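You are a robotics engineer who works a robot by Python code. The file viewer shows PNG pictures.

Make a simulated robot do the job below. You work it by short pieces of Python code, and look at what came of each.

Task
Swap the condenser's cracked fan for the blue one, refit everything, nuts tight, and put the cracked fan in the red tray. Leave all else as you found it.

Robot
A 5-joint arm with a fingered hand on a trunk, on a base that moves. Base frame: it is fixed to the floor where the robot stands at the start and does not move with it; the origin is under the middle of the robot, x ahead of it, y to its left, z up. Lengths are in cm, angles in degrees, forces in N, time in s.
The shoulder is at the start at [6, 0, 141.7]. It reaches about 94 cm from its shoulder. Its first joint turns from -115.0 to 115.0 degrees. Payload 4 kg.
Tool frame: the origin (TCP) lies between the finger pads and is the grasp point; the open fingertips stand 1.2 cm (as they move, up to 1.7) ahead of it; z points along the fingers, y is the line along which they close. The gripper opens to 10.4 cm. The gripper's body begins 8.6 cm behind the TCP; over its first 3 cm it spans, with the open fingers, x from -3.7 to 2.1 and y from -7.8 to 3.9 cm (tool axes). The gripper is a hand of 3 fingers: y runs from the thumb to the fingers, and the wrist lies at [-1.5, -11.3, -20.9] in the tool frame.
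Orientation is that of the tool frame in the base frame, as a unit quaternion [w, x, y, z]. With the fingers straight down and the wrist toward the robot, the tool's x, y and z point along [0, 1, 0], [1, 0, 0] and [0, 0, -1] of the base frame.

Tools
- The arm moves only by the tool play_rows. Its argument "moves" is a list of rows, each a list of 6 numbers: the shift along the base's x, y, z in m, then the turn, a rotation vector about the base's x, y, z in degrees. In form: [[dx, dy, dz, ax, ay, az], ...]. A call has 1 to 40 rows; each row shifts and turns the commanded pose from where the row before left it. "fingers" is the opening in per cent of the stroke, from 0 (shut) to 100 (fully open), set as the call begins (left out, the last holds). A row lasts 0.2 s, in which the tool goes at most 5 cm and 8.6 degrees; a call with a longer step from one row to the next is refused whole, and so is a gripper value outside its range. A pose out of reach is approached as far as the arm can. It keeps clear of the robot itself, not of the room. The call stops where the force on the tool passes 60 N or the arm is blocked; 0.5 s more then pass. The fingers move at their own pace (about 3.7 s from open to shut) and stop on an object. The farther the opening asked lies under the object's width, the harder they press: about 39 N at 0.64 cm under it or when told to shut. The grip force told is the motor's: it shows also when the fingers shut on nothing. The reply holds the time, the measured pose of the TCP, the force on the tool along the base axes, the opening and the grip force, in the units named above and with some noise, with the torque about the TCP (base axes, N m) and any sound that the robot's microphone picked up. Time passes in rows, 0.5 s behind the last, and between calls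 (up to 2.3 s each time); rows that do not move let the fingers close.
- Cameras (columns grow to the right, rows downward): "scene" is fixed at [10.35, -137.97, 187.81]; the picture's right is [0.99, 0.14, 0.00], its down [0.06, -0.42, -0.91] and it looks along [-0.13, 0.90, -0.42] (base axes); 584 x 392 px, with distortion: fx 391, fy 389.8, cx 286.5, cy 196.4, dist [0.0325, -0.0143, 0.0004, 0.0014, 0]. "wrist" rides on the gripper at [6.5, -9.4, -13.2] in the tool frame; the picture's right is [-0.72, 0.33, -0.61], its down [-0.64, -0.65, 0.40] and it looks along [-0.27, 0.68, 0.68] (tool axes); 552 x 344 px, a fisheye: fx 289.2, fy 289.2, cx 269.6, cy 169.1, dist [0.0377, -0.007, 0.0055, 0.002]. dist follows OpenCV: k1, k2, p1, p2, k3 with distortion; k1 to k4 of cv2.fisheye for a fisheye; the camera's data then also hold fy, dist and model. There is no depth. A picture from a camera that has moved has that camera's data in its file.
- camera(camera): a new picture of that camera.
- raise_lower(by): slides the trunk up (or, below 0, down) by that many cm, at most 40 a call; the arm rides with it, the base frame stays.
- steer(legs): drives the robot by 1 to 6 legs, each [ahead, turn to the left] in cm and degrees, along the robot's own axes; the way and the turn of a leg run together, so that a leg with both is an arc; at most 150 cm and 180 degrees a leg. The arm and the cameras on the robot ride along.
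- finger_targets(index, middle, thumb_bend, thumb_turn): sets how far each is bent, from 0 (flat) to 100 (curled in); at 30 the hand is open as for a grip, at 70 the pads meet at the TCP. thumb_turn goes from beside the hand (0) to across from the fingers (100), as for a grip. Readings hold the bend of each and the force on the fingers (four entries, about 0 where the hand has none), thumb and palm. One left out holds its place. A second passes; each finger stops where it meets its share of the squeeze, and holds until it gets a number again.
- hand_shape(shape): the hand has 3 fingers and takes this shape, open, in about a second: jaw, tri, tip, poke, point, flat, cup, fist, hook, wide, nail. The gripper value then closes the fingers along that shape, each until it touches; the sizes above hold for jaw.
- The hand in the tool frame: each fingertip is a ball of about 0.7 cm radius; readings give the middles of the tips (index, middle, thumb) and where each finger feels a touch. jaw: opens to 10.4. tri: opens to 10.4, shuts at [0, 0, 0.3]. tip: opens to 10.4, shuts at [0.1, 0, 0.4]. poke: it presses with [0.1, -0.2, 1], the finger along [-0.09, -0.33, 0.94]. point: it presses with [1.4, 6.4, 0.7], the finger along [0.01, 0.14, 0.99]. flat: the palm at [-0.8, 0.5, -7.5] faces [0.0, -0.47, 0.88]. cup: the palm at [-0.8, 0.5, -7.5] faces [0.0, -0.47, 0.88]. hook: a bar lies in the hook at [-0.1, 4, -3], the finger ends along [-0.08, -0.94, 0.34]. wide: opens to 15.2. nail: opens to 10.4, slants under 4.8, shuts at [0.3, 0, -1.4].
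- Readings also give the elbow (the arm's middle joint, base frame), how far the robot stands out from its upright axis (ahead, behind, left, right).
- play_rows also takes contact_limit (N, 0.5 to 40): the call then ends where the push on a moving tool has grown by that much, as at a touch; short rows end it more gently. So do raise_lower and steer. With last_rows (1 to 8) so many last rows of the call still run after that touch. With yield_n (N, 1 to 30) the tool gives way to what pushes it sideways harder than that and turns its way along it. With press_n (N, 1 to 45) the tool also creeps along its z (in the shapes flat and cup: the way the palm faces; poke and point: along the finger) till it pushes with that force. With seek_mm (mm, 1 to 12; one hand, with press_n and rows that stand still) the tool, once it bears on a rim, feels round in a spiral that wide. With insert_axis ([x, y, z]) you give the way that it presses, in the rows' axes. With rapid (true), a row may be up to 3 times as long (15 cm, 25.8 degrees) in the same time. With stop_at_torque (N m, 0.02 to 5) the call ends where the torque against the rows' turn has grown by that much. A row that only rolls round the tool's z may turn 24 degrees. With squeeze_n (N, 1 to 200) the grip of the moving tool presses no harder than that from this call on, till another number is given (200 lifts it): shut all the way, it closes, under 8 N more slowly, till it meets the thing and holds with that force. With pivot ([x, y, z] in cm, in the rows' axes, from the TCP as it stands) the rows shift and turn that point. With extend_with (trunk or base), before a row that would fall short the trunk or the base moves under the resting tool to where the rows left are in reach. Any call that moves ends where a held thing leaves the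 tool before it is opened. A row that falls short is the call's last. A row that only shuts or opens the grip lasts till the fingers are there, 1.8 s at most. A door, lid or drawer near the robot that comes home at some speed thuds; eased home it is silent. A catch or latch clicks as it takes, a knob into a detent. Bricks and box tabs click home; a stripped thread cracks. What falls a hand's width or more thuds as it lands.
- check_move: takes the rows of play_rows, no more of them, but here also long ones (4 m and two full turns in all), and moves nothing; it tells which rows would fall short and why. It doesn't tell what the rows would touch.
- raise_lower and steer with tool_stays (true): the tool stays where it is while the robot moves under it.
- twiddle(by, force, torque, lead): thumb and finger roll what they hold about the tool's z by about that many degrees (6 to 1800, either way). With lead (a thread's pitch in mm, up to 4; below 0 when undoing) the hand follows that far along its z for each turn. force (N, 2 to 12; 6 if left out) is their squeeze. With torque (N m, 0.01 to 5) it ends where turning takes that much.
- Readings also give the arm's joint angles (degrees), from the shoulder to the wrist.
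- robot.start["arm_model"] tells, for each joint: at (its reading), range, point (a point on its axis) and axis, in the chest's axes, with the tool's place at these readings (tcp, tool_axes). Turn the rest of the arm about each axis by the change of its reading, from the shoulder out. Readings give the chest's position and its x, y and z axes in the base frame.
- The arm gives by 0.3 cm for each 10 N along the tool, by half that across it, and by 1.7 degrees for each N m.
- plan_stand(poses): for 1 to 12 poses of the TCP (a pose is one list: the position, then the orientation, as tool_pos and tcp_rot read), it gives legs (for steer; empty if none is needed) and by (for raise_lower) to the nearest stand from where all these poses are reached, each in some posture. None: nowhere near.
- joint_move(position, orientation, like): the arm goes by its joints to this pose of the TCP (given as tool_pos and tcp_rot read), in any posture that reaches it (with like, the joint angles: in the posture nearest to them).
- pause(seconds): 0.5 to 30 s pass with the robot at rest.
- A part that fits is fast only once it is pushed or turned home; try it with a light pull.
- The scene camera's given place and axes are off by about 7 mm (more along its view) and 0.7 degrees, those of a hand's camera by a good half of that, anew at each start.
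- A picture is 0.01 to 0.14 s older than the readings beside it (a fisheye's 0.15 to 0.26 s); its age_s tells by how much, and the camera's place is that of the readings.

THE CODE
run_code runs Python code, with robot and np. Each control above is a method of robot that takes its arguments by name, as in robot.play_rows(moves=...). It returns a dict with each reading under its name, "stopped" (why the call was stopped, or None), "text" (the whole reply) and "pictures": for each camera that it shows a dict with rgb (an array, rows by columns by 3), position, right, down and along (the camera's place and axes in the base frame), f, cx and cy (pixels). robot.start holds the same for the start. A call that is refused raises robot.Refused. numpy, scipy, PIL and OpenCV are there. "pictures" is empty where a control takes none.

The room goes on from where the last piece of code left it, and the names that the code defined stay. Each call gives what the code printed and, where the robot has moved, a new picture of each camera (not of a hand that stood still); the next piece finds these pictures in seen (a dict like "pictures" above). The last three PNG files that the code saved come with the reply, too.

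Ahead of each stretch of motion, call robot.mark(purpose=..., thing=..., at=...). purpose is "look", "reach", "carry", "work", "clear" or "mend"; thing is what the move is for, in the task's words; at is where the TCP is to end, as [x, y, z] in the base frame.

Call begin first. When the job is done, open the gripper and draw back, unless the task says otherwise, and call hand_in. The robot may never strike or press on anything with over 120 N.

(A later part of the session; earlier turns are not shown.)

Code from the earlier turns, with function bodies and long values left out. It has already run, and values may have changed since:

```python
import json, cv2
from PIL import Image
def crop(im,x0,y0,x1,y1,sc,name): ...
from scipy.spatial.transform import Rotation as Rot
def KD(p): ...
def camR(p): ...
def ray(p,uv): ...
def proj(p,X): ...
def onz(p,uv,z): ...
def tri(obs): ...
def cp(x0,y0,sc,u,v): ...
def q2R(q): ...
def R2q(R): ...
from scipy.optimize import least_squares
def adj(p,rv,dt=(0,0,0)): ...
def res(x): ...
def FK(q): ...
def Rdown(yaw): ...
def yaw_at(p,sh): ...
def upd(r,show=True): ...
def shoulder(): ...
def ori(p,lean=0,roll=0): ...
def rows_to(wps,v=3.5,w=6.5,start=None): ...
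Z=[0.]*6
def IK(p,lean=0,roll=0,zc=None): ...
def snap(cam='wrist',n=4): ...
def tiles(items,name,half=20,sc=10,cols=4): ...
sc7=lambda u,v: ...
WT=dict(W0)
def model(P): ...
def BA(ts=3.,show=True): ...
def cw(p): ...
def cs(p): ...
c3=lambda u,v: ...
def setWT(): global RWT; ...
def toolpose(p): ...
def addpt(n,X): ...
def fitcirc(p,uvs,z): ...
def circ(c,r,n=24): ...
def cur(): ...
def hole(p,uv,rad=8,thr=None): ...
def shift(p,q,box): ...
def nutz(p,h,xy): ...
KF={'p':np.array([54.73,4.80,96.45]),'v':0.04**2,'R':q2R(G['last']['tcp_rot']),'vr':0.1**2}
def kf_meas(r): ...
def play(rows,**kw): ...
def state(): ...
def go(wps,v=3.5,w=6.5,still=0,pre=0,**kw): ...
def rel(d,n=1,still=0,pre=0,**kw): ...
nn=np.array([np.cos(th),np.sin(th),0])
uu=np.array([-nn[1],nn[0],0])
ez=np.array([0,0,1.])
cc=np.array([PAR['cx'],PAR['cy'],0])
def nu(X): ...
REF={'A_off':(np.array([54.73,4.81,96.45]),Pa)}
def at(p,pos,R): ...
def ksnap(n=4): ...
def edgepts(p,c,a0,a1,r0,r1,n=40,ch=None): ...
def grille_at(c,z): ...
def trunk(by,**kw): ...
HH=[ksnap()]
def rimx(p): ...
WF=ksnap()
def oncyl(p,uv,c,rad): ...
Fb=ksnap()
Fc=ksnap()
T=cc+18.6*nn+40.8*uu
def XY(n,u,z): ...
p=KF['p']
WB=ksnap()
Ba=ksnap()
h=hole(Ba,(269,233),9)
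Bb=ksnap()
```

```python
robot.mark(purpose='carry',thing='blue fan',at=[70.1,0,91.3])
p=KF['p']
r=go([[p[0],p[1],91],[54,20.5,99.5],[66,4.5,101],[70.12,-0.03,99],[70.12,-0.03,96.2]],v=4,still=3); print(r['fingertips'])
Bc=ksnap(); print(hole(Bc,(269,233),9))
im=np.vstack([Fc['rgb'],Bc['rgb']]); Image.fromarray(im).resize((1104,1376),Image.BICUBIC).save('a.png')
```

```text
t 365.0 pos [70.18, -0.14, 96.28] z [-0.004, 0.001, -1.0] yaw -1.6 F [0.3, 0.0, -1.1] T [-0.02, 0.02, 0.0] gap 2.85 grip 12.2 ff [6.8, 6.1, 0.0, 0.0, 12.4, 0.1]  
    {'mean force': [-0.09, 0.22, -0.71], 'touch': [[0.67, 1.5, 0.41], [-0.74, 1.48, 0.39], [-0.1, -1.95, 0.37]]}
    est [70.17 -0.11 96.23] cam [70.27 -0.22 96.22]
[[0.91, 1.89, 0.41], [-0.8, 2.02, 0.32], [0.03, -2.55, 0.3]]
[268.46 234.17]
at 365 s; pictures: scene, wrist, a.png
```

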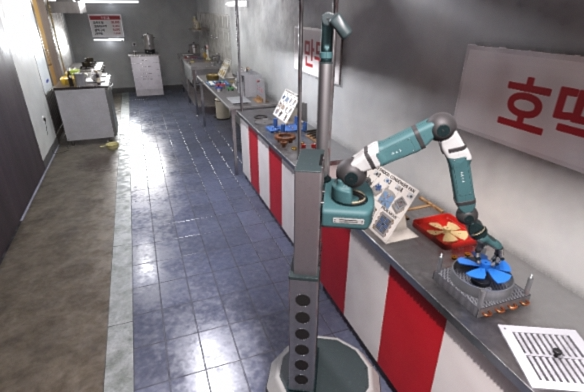

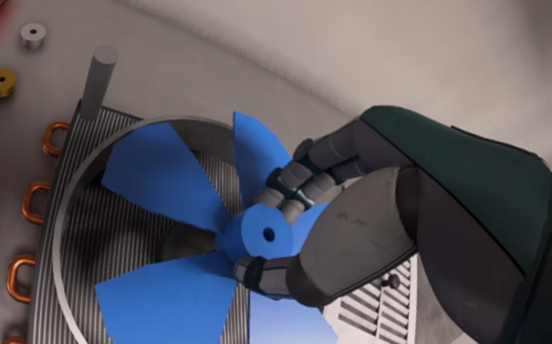

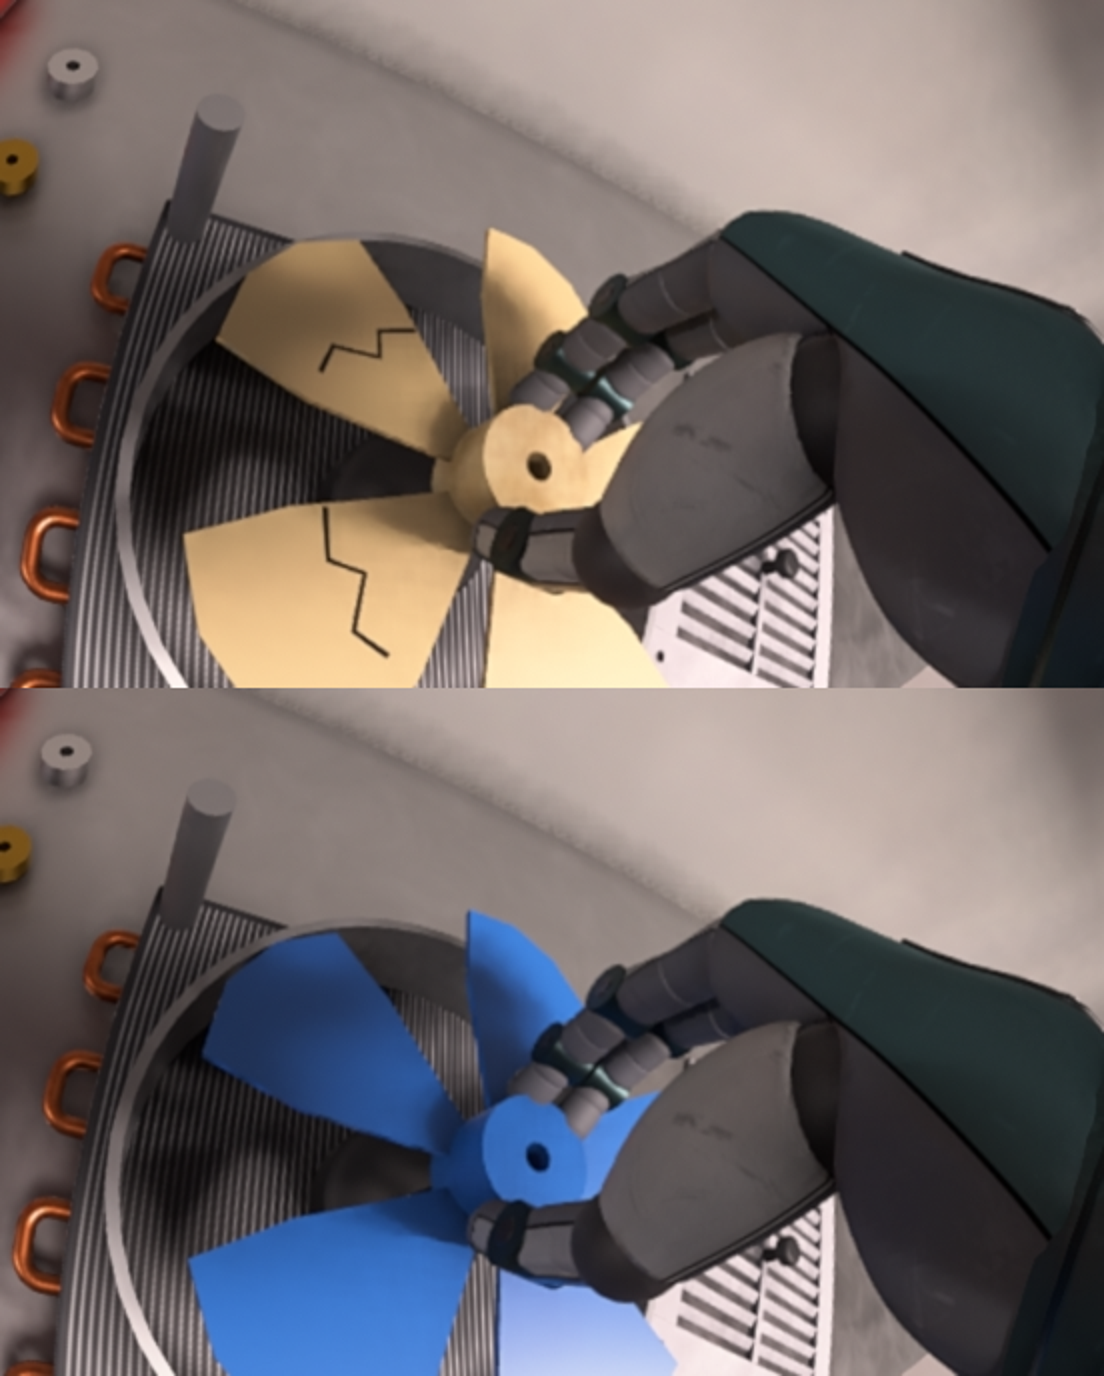

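```python
def gray(p): return cv2.cvtColor(p['rgb'],cv2.COLOR_RGB2GRAY).astype(np.float32)
def track(ref,now,uv,z,hw=12):
    a,b=cw(ref),cw(now); x,y=int(round(uv[0])),int(round(uv[1])); X=onz(a,(x,y),z)
    q=proj(b,[X,onz(a,(x+4,y),z),onz(a,(x,y+4),z)]); A=np.c_[q[1]-q[0],q[2]-q[0]]/4; Ai=np.linalg.inv(A)
    T=cv2.warpAffine(gray(ref),np.c_[Ai,np.array([x,y])-Ai@[hw,hw]],(2*hw+1,2*hw+1),flags=cv2.INTER_CUBIC|cv2.WARP_INVERSE_MAP,borderMode=cv2.BORDER_REPLICATE)
    w=np.float32([[1,0,q[0,0]-hw],[0,1,q[0,1]-hw]]); c,w=cv2.findTransformECC(T,gray(now),w,cv2.MOTION_TRANSLATION,(3,100,1e-6),None,3)
    return X,w[:,2]+hw,c
def relpose(ref,now,feats,sr=0.12):
    t0,R0_=toolpose(now); D=[]
    for f in feats:
        try:
            d=track(ref,now,*f)
            if d[2]>0.9: D.append(d)
        except cv2.error: pass
    def f(x):
        c=cw(at(now,t0+x[:3],Rot.from_rotvec(np.radians(x[3:]))*R0_)); return np.r_[(proj(c,[d[0] for d in D])-[d[1] for d in D]).ravel()/0.15,x[:3]/0.3,x[3:]/sr]
    o=least_squares(f,np.zeros(6),loss='soft_l1'); sd=np.sqrt(np.diag(np.linalg.inv(o.jac.T@o.jac)))
    print('n',len(D),'corr',o.x,'sd',sd,'res',(o.fun[:-6]*.15).round(1))
    return t0+o.x[:3],Rot.from_rotvec(np.radians(o.x[3:]))*R0_
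FE=[((36,36),83.6,14),((109,58),94.4,15),((88,110),86.5),((56,136),84.5,14),((37,200),84.5,15),((22,278),84.5,15),((390,282),84.5),((372,318),82.9,14),((63,270),91.5),((90,165),91.5),((400,320),82.9,14)]
tB,RB=relpose(Fc,Bc,FE); print(tB,toolpose(Fc)[0],RB.apply([0,0,1]).round(4).tolist(),toolpose(Fc)[1].apply([0,0,1]).round(4).tolist())
print(relpose(Fc,Fb,FE[2:])[0],toolpose(Fb)[0])
tiles([(Fc,u) for u in [(108,169),(180,119),(244,113),(91,267)]]+[(Bc,u) for u in [(101,183),(170,123),(234,111),(94,286)]],'a.png',half=12,sc=14)
```

```text
n 11 corr [ 0.03 -0.    0.   -0.06 -0.05 -0.06] sd [0.02 0.01 0.02 0.03 0.08 0.02] res [-0.2 -0.   0.  -0.3  0.3 -0.2  0.5  0.   0.3  0.1  0.1  0.2 -0.3 -0.1  0.   0.  -0.1 -4.1 -0.8  1.5  0.   0.1]
[70.21 -0.11 96.24] [69.94  0.06 96.43] [-0.0018, -0.0007, -1.0] [0.0002, -0.0005, -1.0]
n 8 corr [ 0.07  0.   -0.09 -0.22  0.07 -0.08] sd [0.02 0.01 0.02 0.04 0.08 0.03] res [-0.  -0.   0.4 -0.6  0.2  0.7 -0.3  1.2  0.  -0.   0.  -4.1 -0.2  0.1 -0.   0. ]
[70.    0.07 91.37] [69.93  0.07 91.45]
at 365 s; pictures: a.png
```

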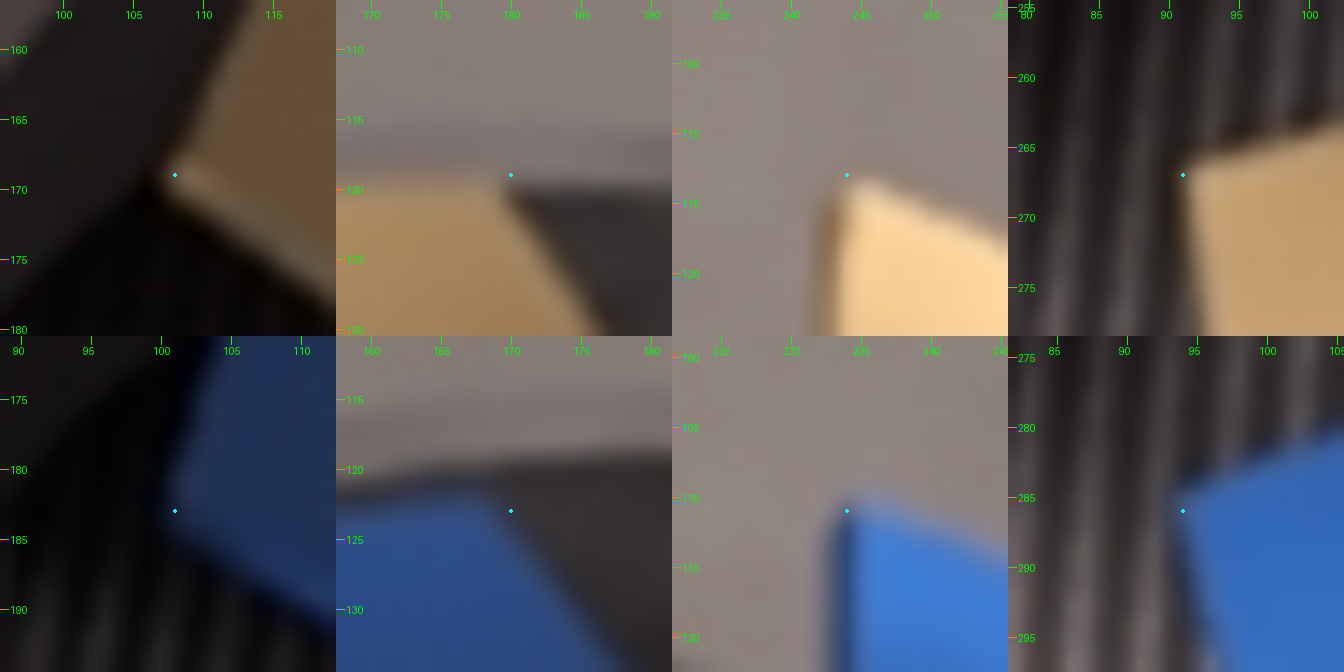

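```python
wt=cw(WT)
uF=np.array([(107.2,168.5),(179.5,119.3),(244,113),(91,266.5),(268.98,232.88)]); uB=np.array([(100.3,182.5),(168.5,121.2),(234.3,109.3),(93.3,284.7),(268.46,234.17)])
for z in (0.8,1,1.2,1.4): 
    X=np.array([onz(wt,uF[i],z) for i in (2,0,3)])-[-0.08,-0.02,0]; print(z,np.hypot(X[:,0],X[:,1]),np.diff(np.degrees(np.arctan2(X[:,0],X[:,1]))))
XF=np.array([onz(wt,u,z) for u,z in zip(uF,[1.15,2.5,1.15,1.15,-0.12])]); print(XF)
def f(x): return np.r_[(proj(wt,Rot.from_rotvec(np.radians(x[3:])).apply(XF)+x[:3])-uB).ravel()/.3]
o=least_squares(f,np.zeros(6)); print(o.x,o.fun*.3,np.sqrt(np.diag(np.linalg.inv(o.jac.T@o.jac))))
def f2(x): return np.r_[f(x),(x[1]+0.21)/0.04]
o2=least_squares(f2,np.zeros(6)); print(o2.x,o2.fun*.3)
for x in (o.x,o2.x):
    bot=XF[4]+[0,0,2.8]; b2=Rot.from_rotvec(np.radians(x[3:])).apply(bot)+x[:3]; print('bore bottom',tB+RB.apply(b2),'old',toolpose(Fc)[0]+toolpose(Fc)[1].apply(bot))
print('shaft tip from Fb',onz(cw(Fb),(280.3,227.5),92.62),'from WF',onz(cw(WF),c3(714,739),92.62))
```

```text
0.8 [9.18 9.56 9.75] [71.68 29.05]
1 [9.37 9.57 9.73] [72.06 29.52]
1.2 [9.56 9.58 9.71] [72.39 29.98]
1.4 [9.75 9.59 9.69] [72.7  30.44]
[[ 9.15 -2.57  1.15]
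 [ 8.31  4.38  2.5 ]
 [ 5.12  7.95  1.15]
 [ 6.75 -6.92  1.15]
 [-0.06 -0.02 -0.12]]
[ 0.04 -0.07  0.01 -0.36  0.29 -4.94] [-0.54 -0.32  0.63  0.05  0.28  0.43  0.21  0.56 -0.52 -0.7 ] [0.01 0.01 0.03 0.23 0.28 0.08]
[ 0.04 -0.09 -0.01 -0.32  0.28 -4.89] [-0.65 -0.36  0.66  0.06  0.36  0.49 -0.    0.68 -0.42 -0.55  0.89]
bore bottom [70.13 -0.11 93.54] old [69.93 -0.   93.75]
bore bottom [70.11 -0.11 93.56] old [69.93 -0.   93.75]
shaft tip from Fb [69.94  0.04 92.62] from WF [69.87 -0.04 92.62]
at 365 s; pictures: none, as the robot has not moved
```

```python
KF['p']=tB.copy(); KF['v']=0.03**2
r=play([[-0.0019,0.0009,-0.003,0,0,0.1]]+[[0,0,-0.002,0,0,0]]*8,contact_limit=3)
print(hole(ksnap(),(269,233),9))
```

```text
t 367.1 pos [69.99, -0.03, 94.27] z [-0.004, 0.001, -1.0] yaw -1.5 F [-0.3, 0.5, 0.1] T [-0.02, -0.03, 0.0] gap 2.85 grip 11.9 ff [6.9, 6.3, 0.1, 0.1, 12.5, 0.1]  
    {'touch': [[0.7, 1.48, 0.42], [-0.78, 1.45, 0.47], [0.08, -1.99, 0.34]]}
    est [70.02 -0.03 94.33] cam [70.1  -0.11 94.31]
[268.43 234.1 ]
at 367 s; pictures: scene, wrist
```

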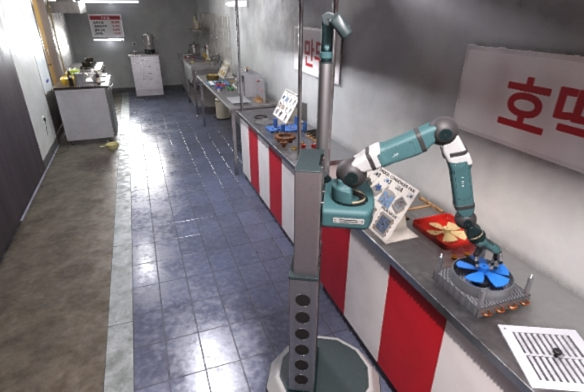

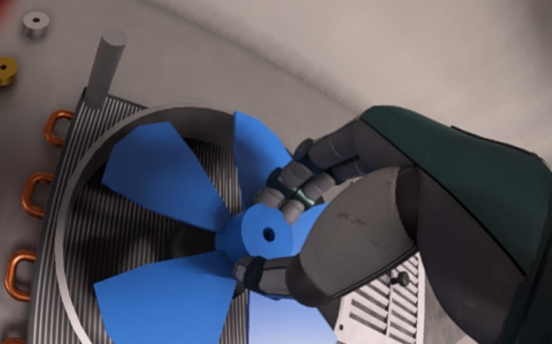

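```python
r=play([[0,0,-0.004,0,0,0]]*6+[[0,0,-0.0015,0,0,0]]*6,contact_limit=5)
Bd=ksnap(); tiles([(p,(255,235),[]) for p in (Fb,Bd)],'a.png',half=60,sc=7)
```

```text
t 370.1 pos [70.15, 0.05, 91.45] z [-0.004, 0.001, -1.0] yaw -1.5 F [-0.3, -0.2, 2.0] T [-0.02, 0.03, 0.01] gap 2.85 grip 12.0 ff [6.9, 5.1, 0.1, 0.0, 12.3, 0.0] STOP stopped in row 12: the force on the tool changed by as much as was asked; the commanded pose now lies on the row's line, as far along as the tool got
    {'touch': [[0.77, 1.47, 0.39], [-0.69, 1.5, 0.34], [0.0, -2.0, 0.28]], 'stopped in row 12': "the force on the tool changed by as much as was asked; the commanded pose now lies on the row's line, as far along as the tool got"}
    est [70.17 -0.01 91.42] cam [70.21 -0.12 91.35]
at 370 s; pictures: scene, wrist, a.png
```

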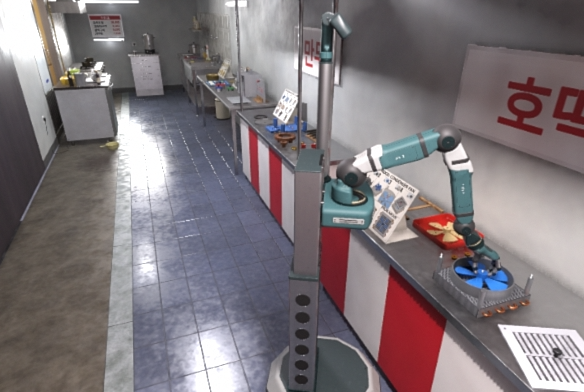

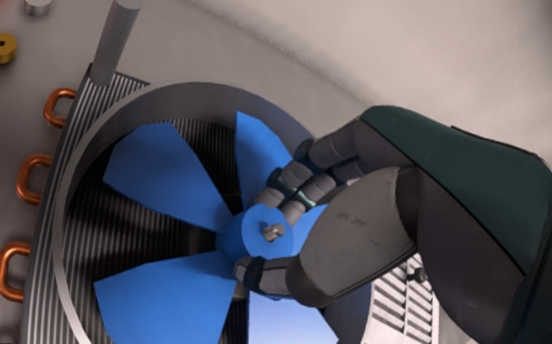

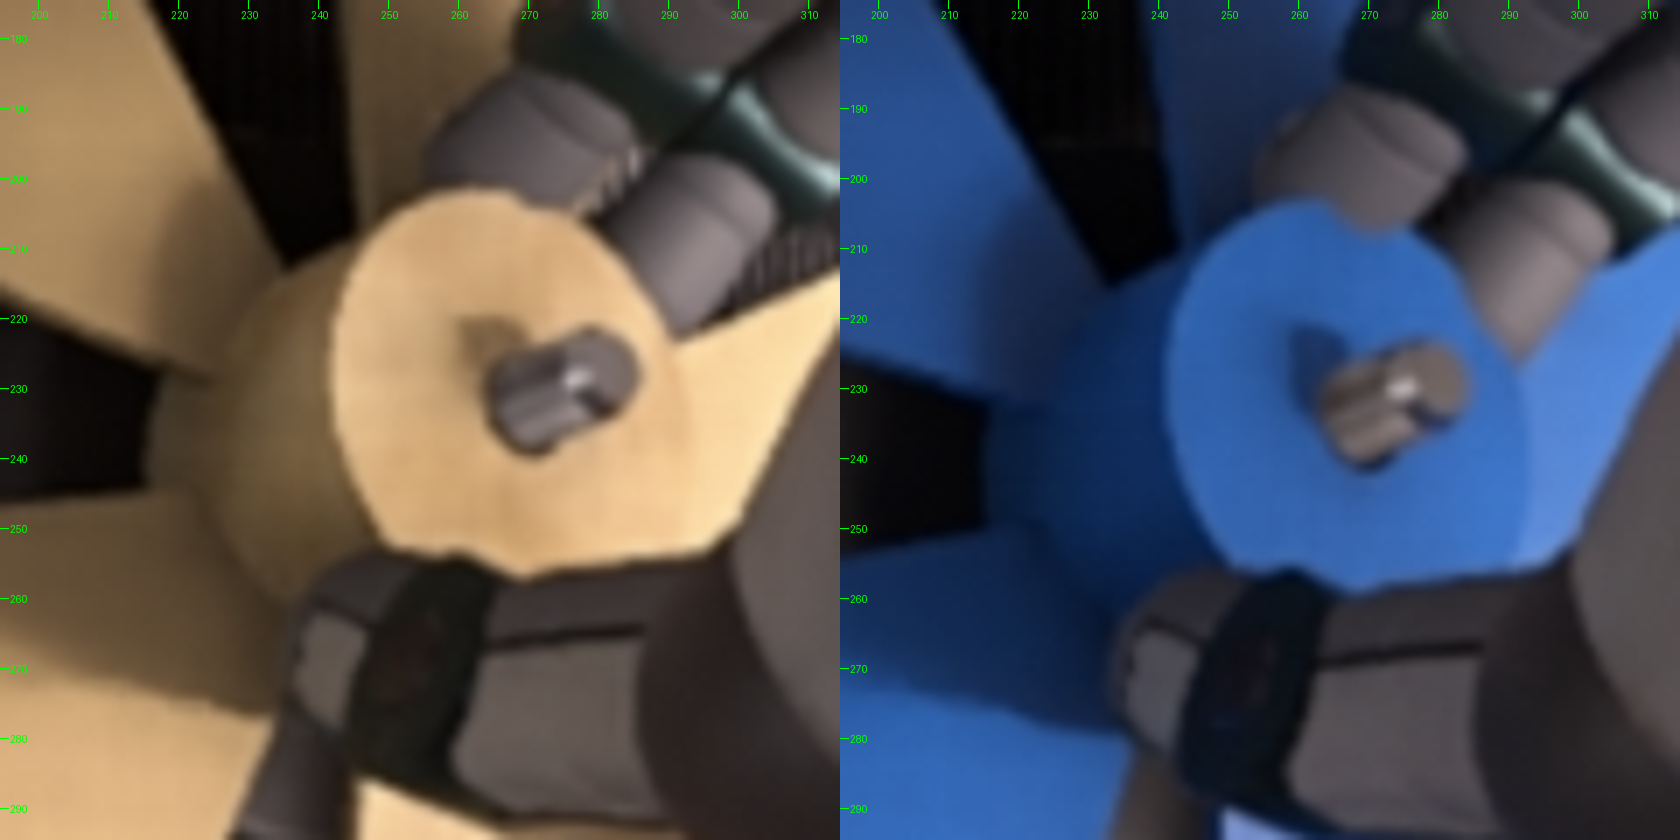

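```python
KF['p']=np.array([70.06,-0.02,91.41]); KF['v']=0.04**2
robot.mark(purpose='clear',thing='blue fan',at=[70.06,0,97])
r=play([Z,Z],fingers=48)
r=go([[70.06,-0.02,97]],v=3)
r=upd(robot.hand_shape(shape='tip')); kf_meas(r)
a=REF['H_down'][0]
robot.mark(purpose='reach',thing='hub nut',at=list(map(float,a)))
r=go([[71.5,6,98.8],[77.6,25.5,97],[a[0],a[1],91],[a[0],a[1],85.6]],v=4.5,fingers=39,still=3)
Ha=ksnap(); Xr=onz(cw(REF['H_down'][1]),(269.7,234.86),83.55)
h=hole(Ha,proj(cw(Ha),Xr)[0],9); Xn=onz(cw(Ha),h,83.55); print(h,Xr,Xn)
```

```text
t 371.4 pos [70.14, 0.05, 91.41] z [-0.004, 0.001, -1.0] yaw -1.5 F [-0.7, 0.2, -0.4] T [-0.03, 0.01, 0.0] gap 4.83 grip 0.0 ff [0.0, 0.0, 0.0, 0.0, 0.0, 0.0]  
    {'mean force': [0.1, 0.16, 0.42]}
t 372.3 pos [69.92, -0.04, 97.09] z [-0.001, 0.001, -1.0] yaw -1.6 F [0.3, -1.0, 0.5] T [0.01, -0.01, 0.01] gap 4.83 grip 0.0 ff [0.0, 0.0, 0.1, 0.0, 0.0, 0.0]  
    est [70.04 -0.03 97.02] cam [70.08 -0.05 97.08]
t 373.2 pos [69.94, -0.04, 97.07] z [-0.001, 0.001, -1.0] yaw -1.6 F [-0.1, 0.4, -0.5] T [-0.01, -0.03, -0.01] gap 9.86 grip 0.0 ff [0.0, 0.0, 0.1, 0.0, 0.0, 0.0]  
    est [70.03 -0.03 97.03] cam [70.1  -0.04 97.06]
t 376.3 pos [79.23, 28.95, 85.34] z [0.003, 0.001, -1.0] yaw 23.5 F [0.2, -0.8, -0.3] T [0.0, 0.01, 0.0] gap 4.12 grip 0.0 ff [0.1, 0.0, 0.1, 0.0, 0.1, 0.0]  
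    {'mean force': [-0.16, -0.12, -0.17]}
    est [79.24 28.93 85.45] cam [79.26 28.84 85.32]
[249.78 241.4 ] [79.17 28.79 83.55] [79.25 28.82 83.55]
at 376 s; pictures: scene, wrist
```

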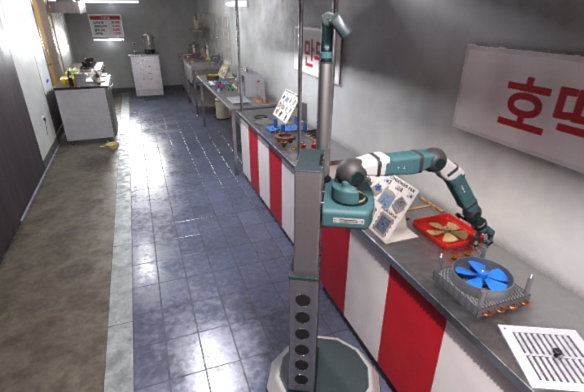

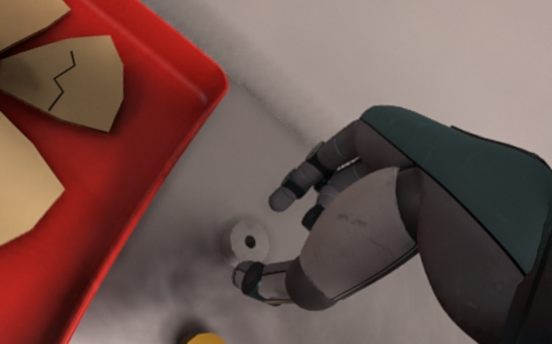

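```python
KF['p'][2]=85.37
r=rel([0,0,-1.97],n=3,still=1)
r=play([Z,Z],fingers=0,squeeze_n=5); print(r['fingertips']); print(hole(ksnap(),(270,234),9))
if 2.0<r['finger_gap']<2.9:
    p=KF['p']; t=REF['H_off'][0]
    robot.mark(purpose='carry',thing='hub nut',at=list(map(float,t)))
    r=go([[p[0],p[1],90],[77.6,25.5,97],[71.2,5,98.8],[t[0],t[1],96.3],[t[0],t[1],94.6]],v=3.5,still=3); print(r['fingertips'])
    Hb=ksnap(); h=hole(Hb,(270,234),9); print(h)
    FE2=[((8,60),83.6,8),((122,24),94.4,15),((98,88),86.5),((63,118),84.5,14),((37,186),84.5,15),((18,272),84.5,15),((406,278),84.5),((385,315),82.9,14),((412,322),82.9,14)]
    tH,RH=relpose(REF['H_off'][1],Hb,FE2); print(tH,toolpose(REF['H_off'][1])[0])
    tiles([(p,(255,235),[]) for p in (REF['H_off'][1],Hb)],'a.png',half=50,sc=8)
```

```text
t 377.3 pos [79.25, 28.93, 83.6] z [0.002, -0.001, -1.0] yaw 23.5 F [0.0, 0.8, -0.8] T [0.0, 0.01, 0.02] gap 4.12 grip 0.0 ff [0.0, 0.0, 0.0, 0.1, 0.1, 0.0]  
    est [79.24 28.92 83.46] cam [79.18 28.88 83.54]
t 379.0 pos [79.24, 28.93, 83.61] z [0.003, 0.001, -1.0] yaw 23.5 F [-0.3, -0.8, 0.9] T [-0.03, 0.03, 0.04] gap 2.27 grip 5.2 ff [4.4, 0.0, 0.1, 0.0, 4.5, 0.0]  
    {'mean force': [-0.04, -0.03, 0.23], 'touch': [[-0.06, 1.34, 0.38], None, [-0.01, -1.51, 0.3]]}
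[[0.02, 1.8, 0.42], [-0.76, -0.38, -5.26], [-0.06, -2.12, 0.32]]
[267.1  236.34]
t 383.1 pos [70.01, 0.25, 94.65] z [-0.001, 0.004, -1.0] yaw -1.6 F [0.2, 0.2, -0.2] T [-0.01, 0.01, 0.04] gap 2.38 grip 4.9 ff [4.3, 0.0, 0.0, 0.0, 4.2, 0.1]  
    {'mean force': [-0.1, 0.2, -0.39], 'touch': [[-0.06, 1.32, 0.37], None, [-0.04, -1.5, 0.34]]}
    est [69.94  0.17 94.62] cam [69.82  0.15 94.63]
[[0.02, 1.8, 0.42], [-0.8, -0.2, -5.71], [0.01, -2.11, 0.17]]
[267.06 236.04]
n 9 corr [-0.18 -0.    0.12 -0.01 -0.24 -0.07] sd [0.02 0.01 0.02 0.04 0.12 0.02] res [-0.  -0.1 -0.1  0.5  0.1 -0.2 -0.1 -0.2  0.   0.2  0.  -0.  -0.3 -0.1  0.1  0.1  0.1  0.1]
[69.76  0.17 94.75] [69.92  0.1  93.39]
at 383 s; pictures: scene, wrist, a.png
```

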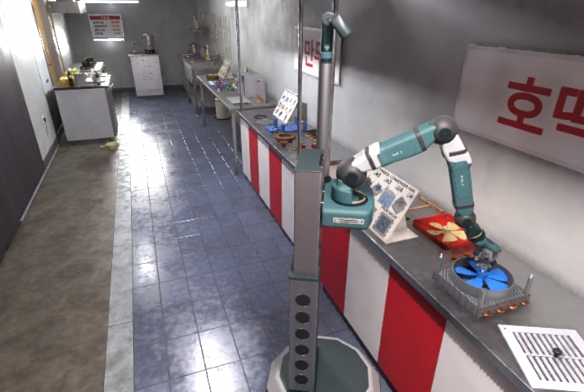

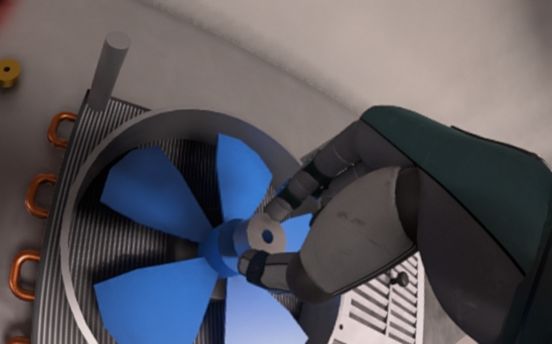

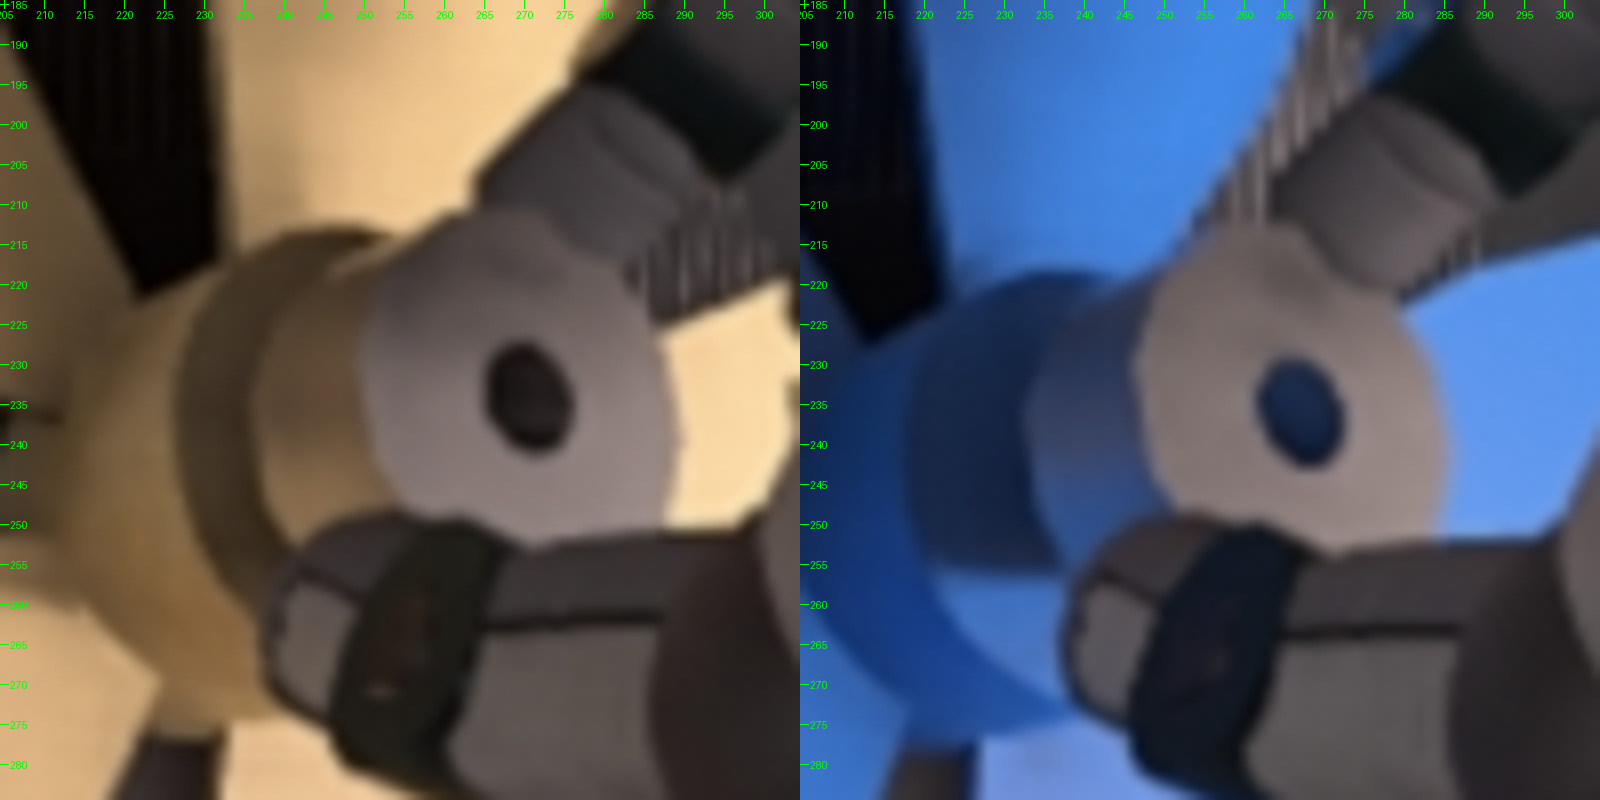

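```python
def ony(uv,y):
    o,d=ray(wt,uv); return o+d*(y-o[1])/d[1]
Hr=REF['H_off'][1]
n0=ony((270.43,234.03),-0.03); n1=ony((267.06,236.04),-0.13); print(n0,n1)
def hubc(p,c,a0,a1,r0,r1,ch):
    e=edgepts(p,c,a0,a1,r0,r1,24,ch); X=np.array([onz(cw(p),u,91.6)[:2] for u in e]); o=least_squares(lambda x:(np.linalg.norm(X-x,axis=1)-1.9)/.02,[69.9,0],loss='soft_l1'); return o.x,e,o.fun*.02
Hb2=at(Hb,tH,RH)
def rimfit(p,c0,z,rad,a0,a1,n=30,w=3.0):
    c=np.array(c0[:2],float); cam=cw(p); im=p['rgb'].astype(np.float32)
    for it in range(3):
        a=np.radians(np.linspace(a0,a1,n)); D=np.c_[np.cos(a),np.sin(a),0*a]; X=np.r_[c,z]+rad*D; u=proj(cam,X); tg=proj(cam,X+0.02*np.c_[-D[:,1],D[:,0],0*a])-u
        nr=np.c_[tg[:,1],-tg[:,0]]; nr/=np.linalg.norm(nr,axis=1)[:,None]; ss=np.arange(-w-.5,w+.5,.1); E=[]
        for q,m in zip(u,nr):
            L=(q+ss[:,None]*m).astype(np.float32); v=cv2.remap(im,L[None,:,0],L[None,:,1],cv2.INTER_CUBIC)[0]; g=np.linalg.norm(v[10:]-v[:-10],axis=1); E.append(L[np.argmax(g)+5])
        E=np.array(E); Y=np.array([onz(cam,e,z)[:2] for e in E]); o=least_squares(lambda x:(np.linalg.norm(Y-x,axis=1)-rad)/.02,c,loss='cauchy'); c=o.x
    return c,E,float(np.median(np.abs(o.fun))*.02)
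c0,e0,m0=rimfit(Hr,[69.88,0],91.6,1.9,20,165); c1,e1,m1=rimfit(Hb2,[69.88,0],91.6,1.9,20,165); print(c0,m0,c1,m1)
t0,R0h=toolpose(Hr); print('nut then',t0+R0h.apply(n0),'nut now',tH+RH.apply(n1))
tiles([(Hr,(255,235),e0),(Hb,(255,235),e1)],'a.png',half=50,sc=8)
```

```text
[-0.17 -0.03 -0.14] [-0.14 -0.13  0.1 ]
[69.92 -0.08] 0.009626074743508961 [69.87 -0.1 ] 0.012065662100000152
nut then [69.88 -0.06 93.53] nut now [69.63  0.03 94.65]
at 383 s; pictures: a.png
```

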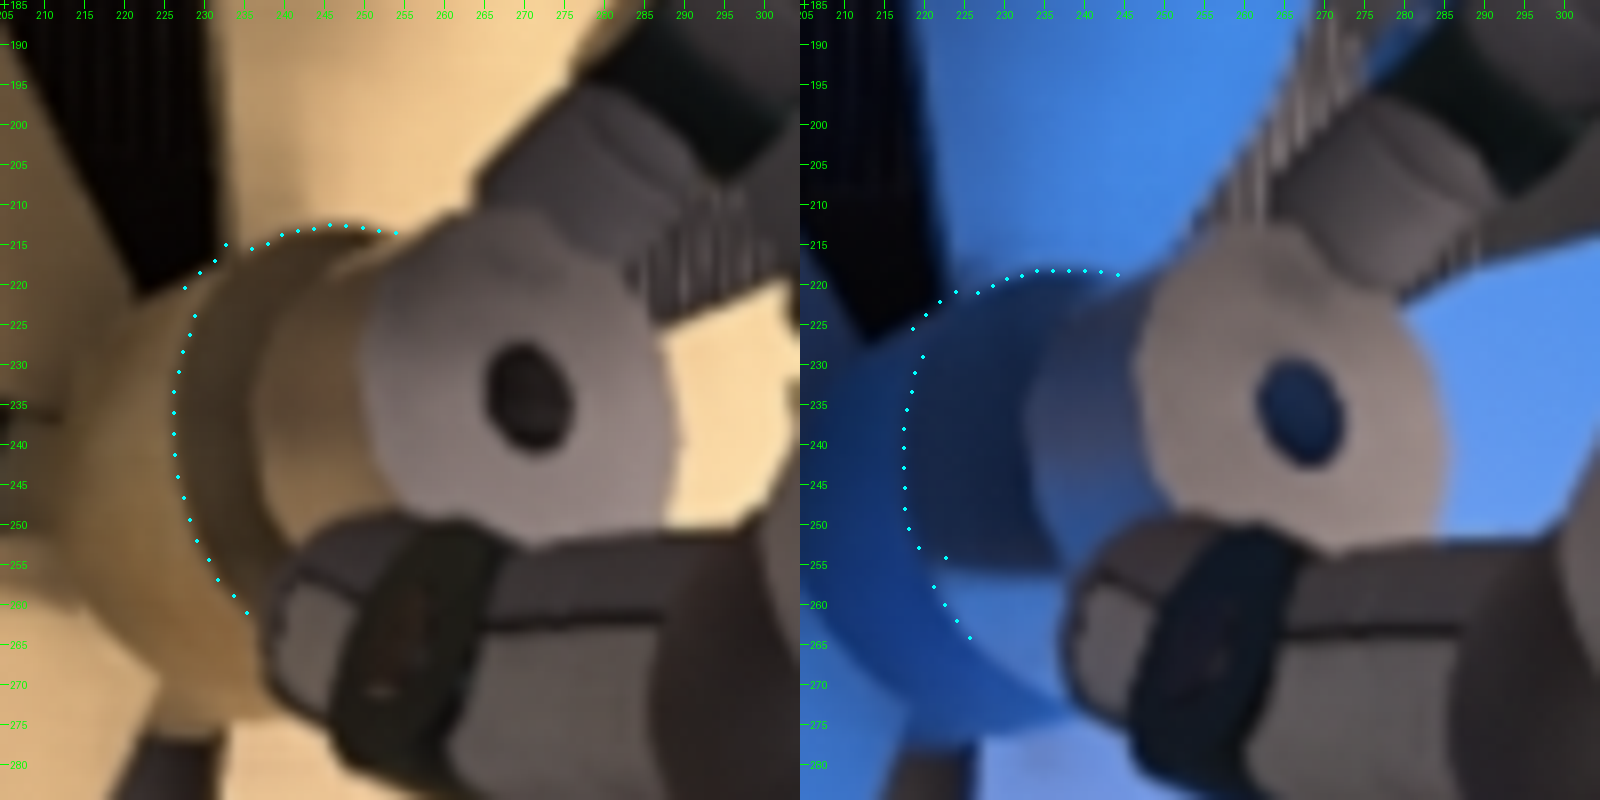

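```python
KF['p']=tH.copy(); KF['v']=0.03**2
r=play([[0.0022,-0.001,-0.003,0,0,-0.1]]+[[0,0,-0.0012,0,0,0]]*8+[Z]*2,contact_limit=2.5)
Hc=ksnap(); h=hole(Hc,(268,235),9); print(h)
tH2,RH2=relpose(Hr,Hc,FE2); print(tH2,tH2+RH2.apply(ony(h,-0.13)))
tiles([(p,(255,235),[]) for p in (Hr,Hc)],'a.png',half=50,sc=8)
```

```text
t 385.5 pos [70.08, 0.07, 93.56] z [0.001, 0.001, -1.0] yaw -1.6 F [-0.2, -0.9, 1.0] T [0.0, -0.04, 0.02] gap 2.39 grip 4.8 ff [4.5, 0.0, 0.1, 0.0, 4.6, 0.1]  
    {'mean force': [-0.11, 0.15, 1.37], 'touch': [[0.04, 1.21, 0.4], None, [0.07, -1.48, 0.24]]}
    est [70.    0.07 93.51] cam [70.19  0.11 93.66]
[266.81 236.41]
n 9 corr [ 0.09 -0.01  0.07 -0.02 -0.33 -0.02] sd [0.02 0.01 0.01 0.03 0.13 0.02] res [ 0.1 -0.  -0.2 -0.   0.  -0.   0.2 -0.1 -0.1  0.1  0.   0.  -0.1 -0.1  0.1  0.1 -0.   0. ]
[70.09  0.06 93.58] [69.96 -0.09 93.44]
at 386 s; pictures: scene, wrist, a.png
```

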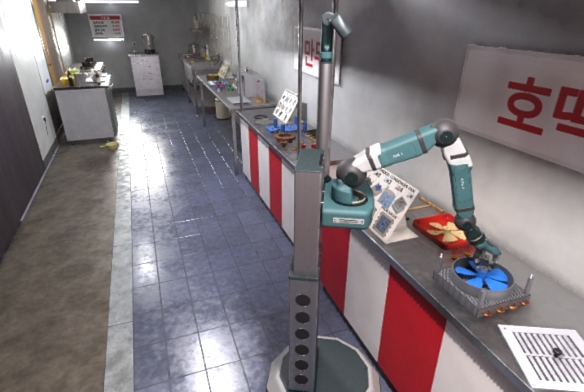

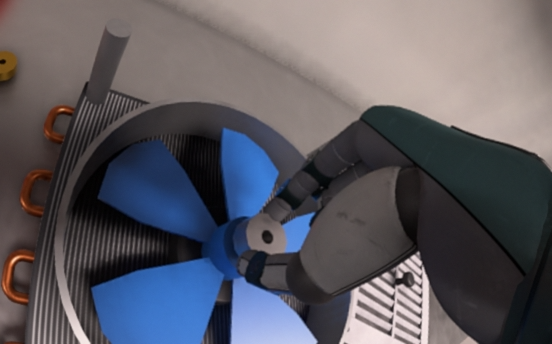

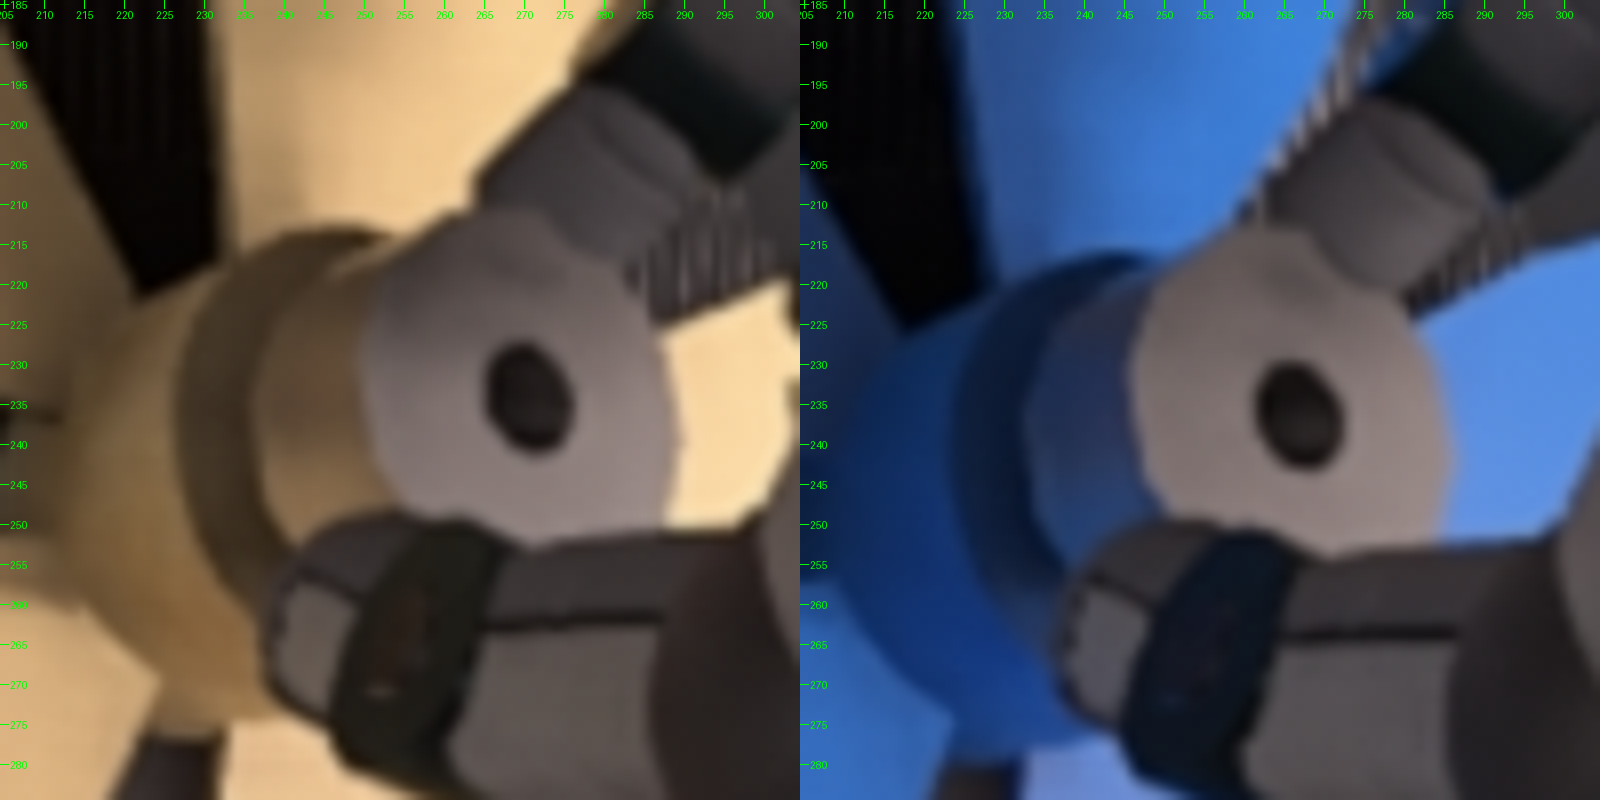

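```python
robot.mark(purpose='work',thing='hub nut',at=[69.93,0.08,93.1])
r=upd(robot.twiddle(by=120,force=5)); print(r['fingertips'])
Hd=ksnap(); h=hole(Hd,(268,235),9); print(h)
tiles([(p,(255,235),[]) for p in (Hc,Hd)],'a.png',half=50,sc=8)
```

```text
t 396.3 pos [70.14, 0.0, 93.52] z [0.001, 0.001, -1.0] yaw -1.6 F [0.6, 0.9, 0.5] T [0.01, -0.01, 0.0] gap 2.76 grip 0.1 ff [0.1, 0.0, 0.0, 0.0, 0.2, 0.0]  
    {'fingers rolled': 119.0, 'strokes': 5}
[[0.83, 2.03, 0.49], [-0.75, -0.24, -4.88], [-0.68, -2.25, 0.28]]
[267.   236.25]
at 396 s; pictures: scene, wrist, a.png
```

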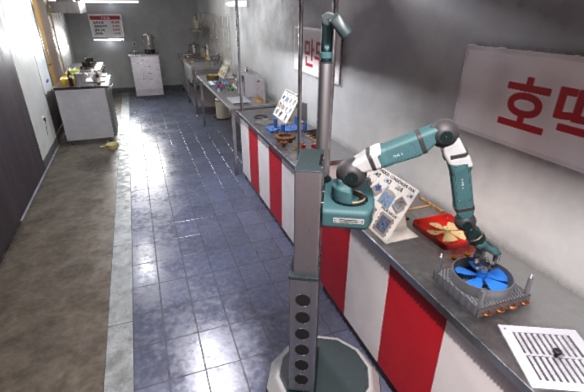

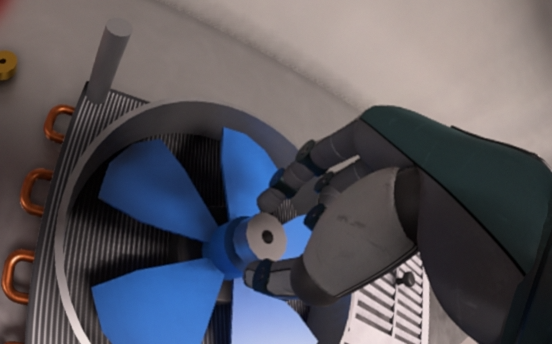

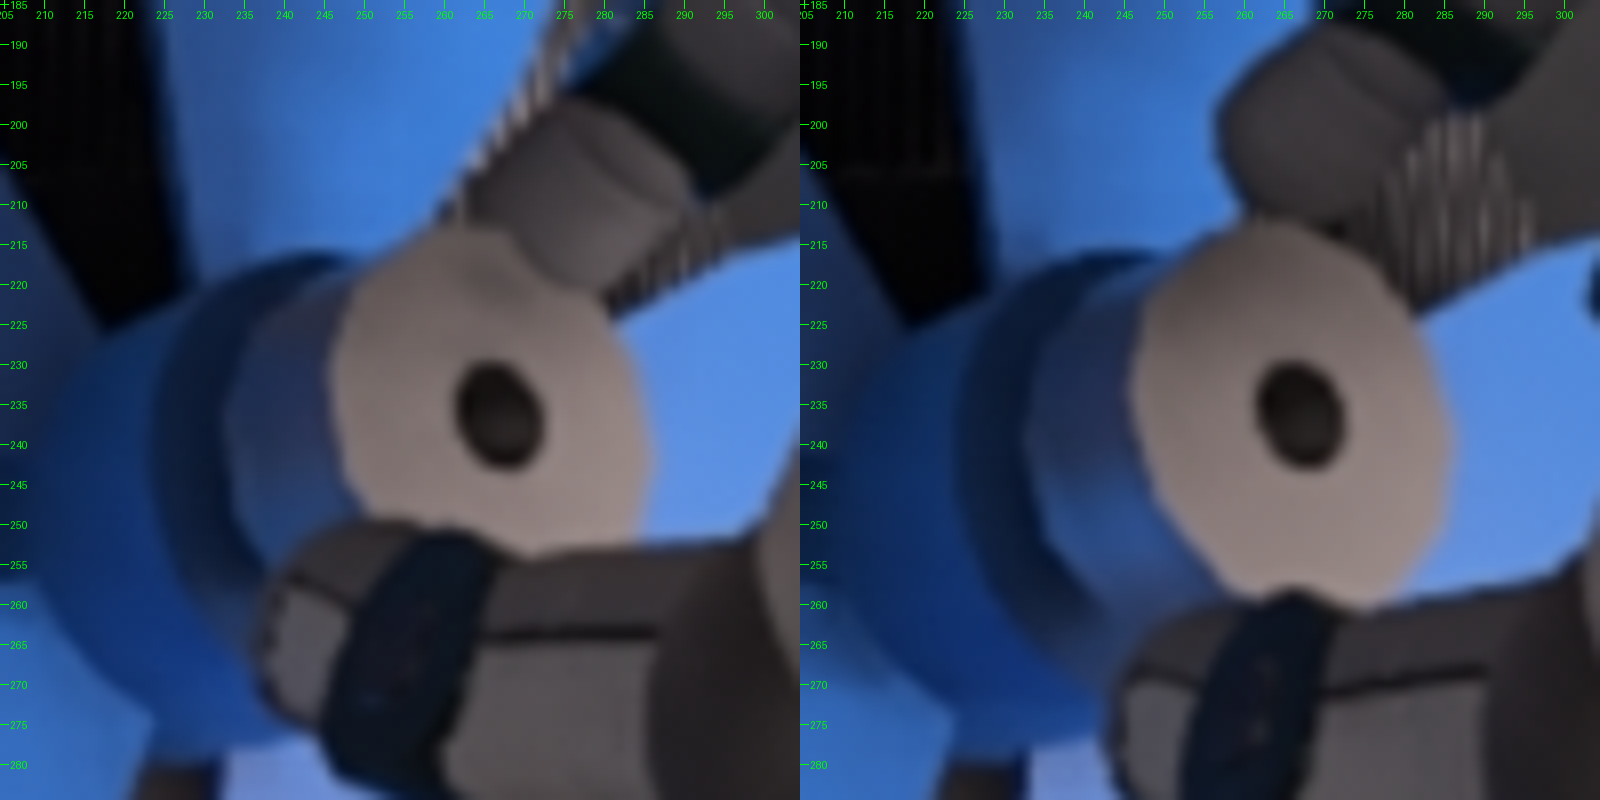

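```python
KF['p']=np.array([70.07,0.06,93.55])
rel([-0.1,0,-0.35])
def hubnut_h(p,guess=(269,234)):
    h=hole(p,guess,9); c,e,m=rimfit(p,[69.88,-.05],91.6,1.9,20,165); X=nutz(p,h,c); c2,e2,m2=rimfit(p,X,X[2],1.45,-80,150,w=2.5); X2=nutz(p,proj(cw(p),np.r_[c2,X[2]])[0],c); return h,c,X,X2
print('tight',hubnut_h(HH[0])); print('off',hubnut_h(Hr)); print('set',hubnut_h(Hc)); print('120',hubnut_h(Hd))
r=upd(robot.twiddle(by=330,force=6)); print(r['fingertips'])
He=ksnap(); print(hubnut_h(He))
tiles([(p,(255,235),[]) for p in (Hd,He)],'a.png',half=50,sc=8)
```

```text
t 396.9 pos [70.05, 0.12, 93.18] z [0.001, 0.001, -1.0] yaw -1.6 F [-0.1, -0.2, 0.0] T [0.0, 0.04, -0.03] gap 3.39 grip 0.0 ff [0.0, 0.0, 0.0, 0.1, 0.0, 0.0]  
    est [69.98  0.07 93.19] cam [70.    0.13 93.05]
tight (array([269.13, 232.74]), array([69.99, -0.07]), array([70.01, -0.04, 93.11]), array([70.01, -0.03, 93.04]))
off (array([270.43, 234.03]), array([69.92, -0.08]), array([69.91, -0.09, 93.48]), array([69.92, -0.07, 93.45]))
set (array([266.81, 236.41]), array([69.75, -0.08]), array([69.79, -0.02, 93.47]), array([69.81, -0.01, 93.48]))
120 (array([267.  , 236.25]), array([69.8, -0.1]), array([69.84, -0.05, 93.43]), array([69.87, -0.01, 93.45]))
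t 419.4 pos [70.02, 0.1, 93.15] z [-0.001, -0.001, -1.0] yaw -1.6 F [-0.2, 0.3, -1.0] T [-0.01, -0.02, -0.01] gap 2.66 grip 0.0 ff [0.0, 0.1, 0.0, 0.1, 0.0, 0.0]  
    {'mean force': [-0.53, -0.26, 0.12], 'fingers rolled': 330.0, 'strokes': 10}
[[0.82, 2.12, 0.44], [-0.89, -0.44, -4.87], [-0.84, -2.24, 0.39]]
(array([269.99, 232.67]), array([69.94, -0.1 ]), array([70.  , -0.03, 93.34]), array([70.  , -0.03, 93.36]))
at 419 s; pictures: scene, wrist, a.png
```

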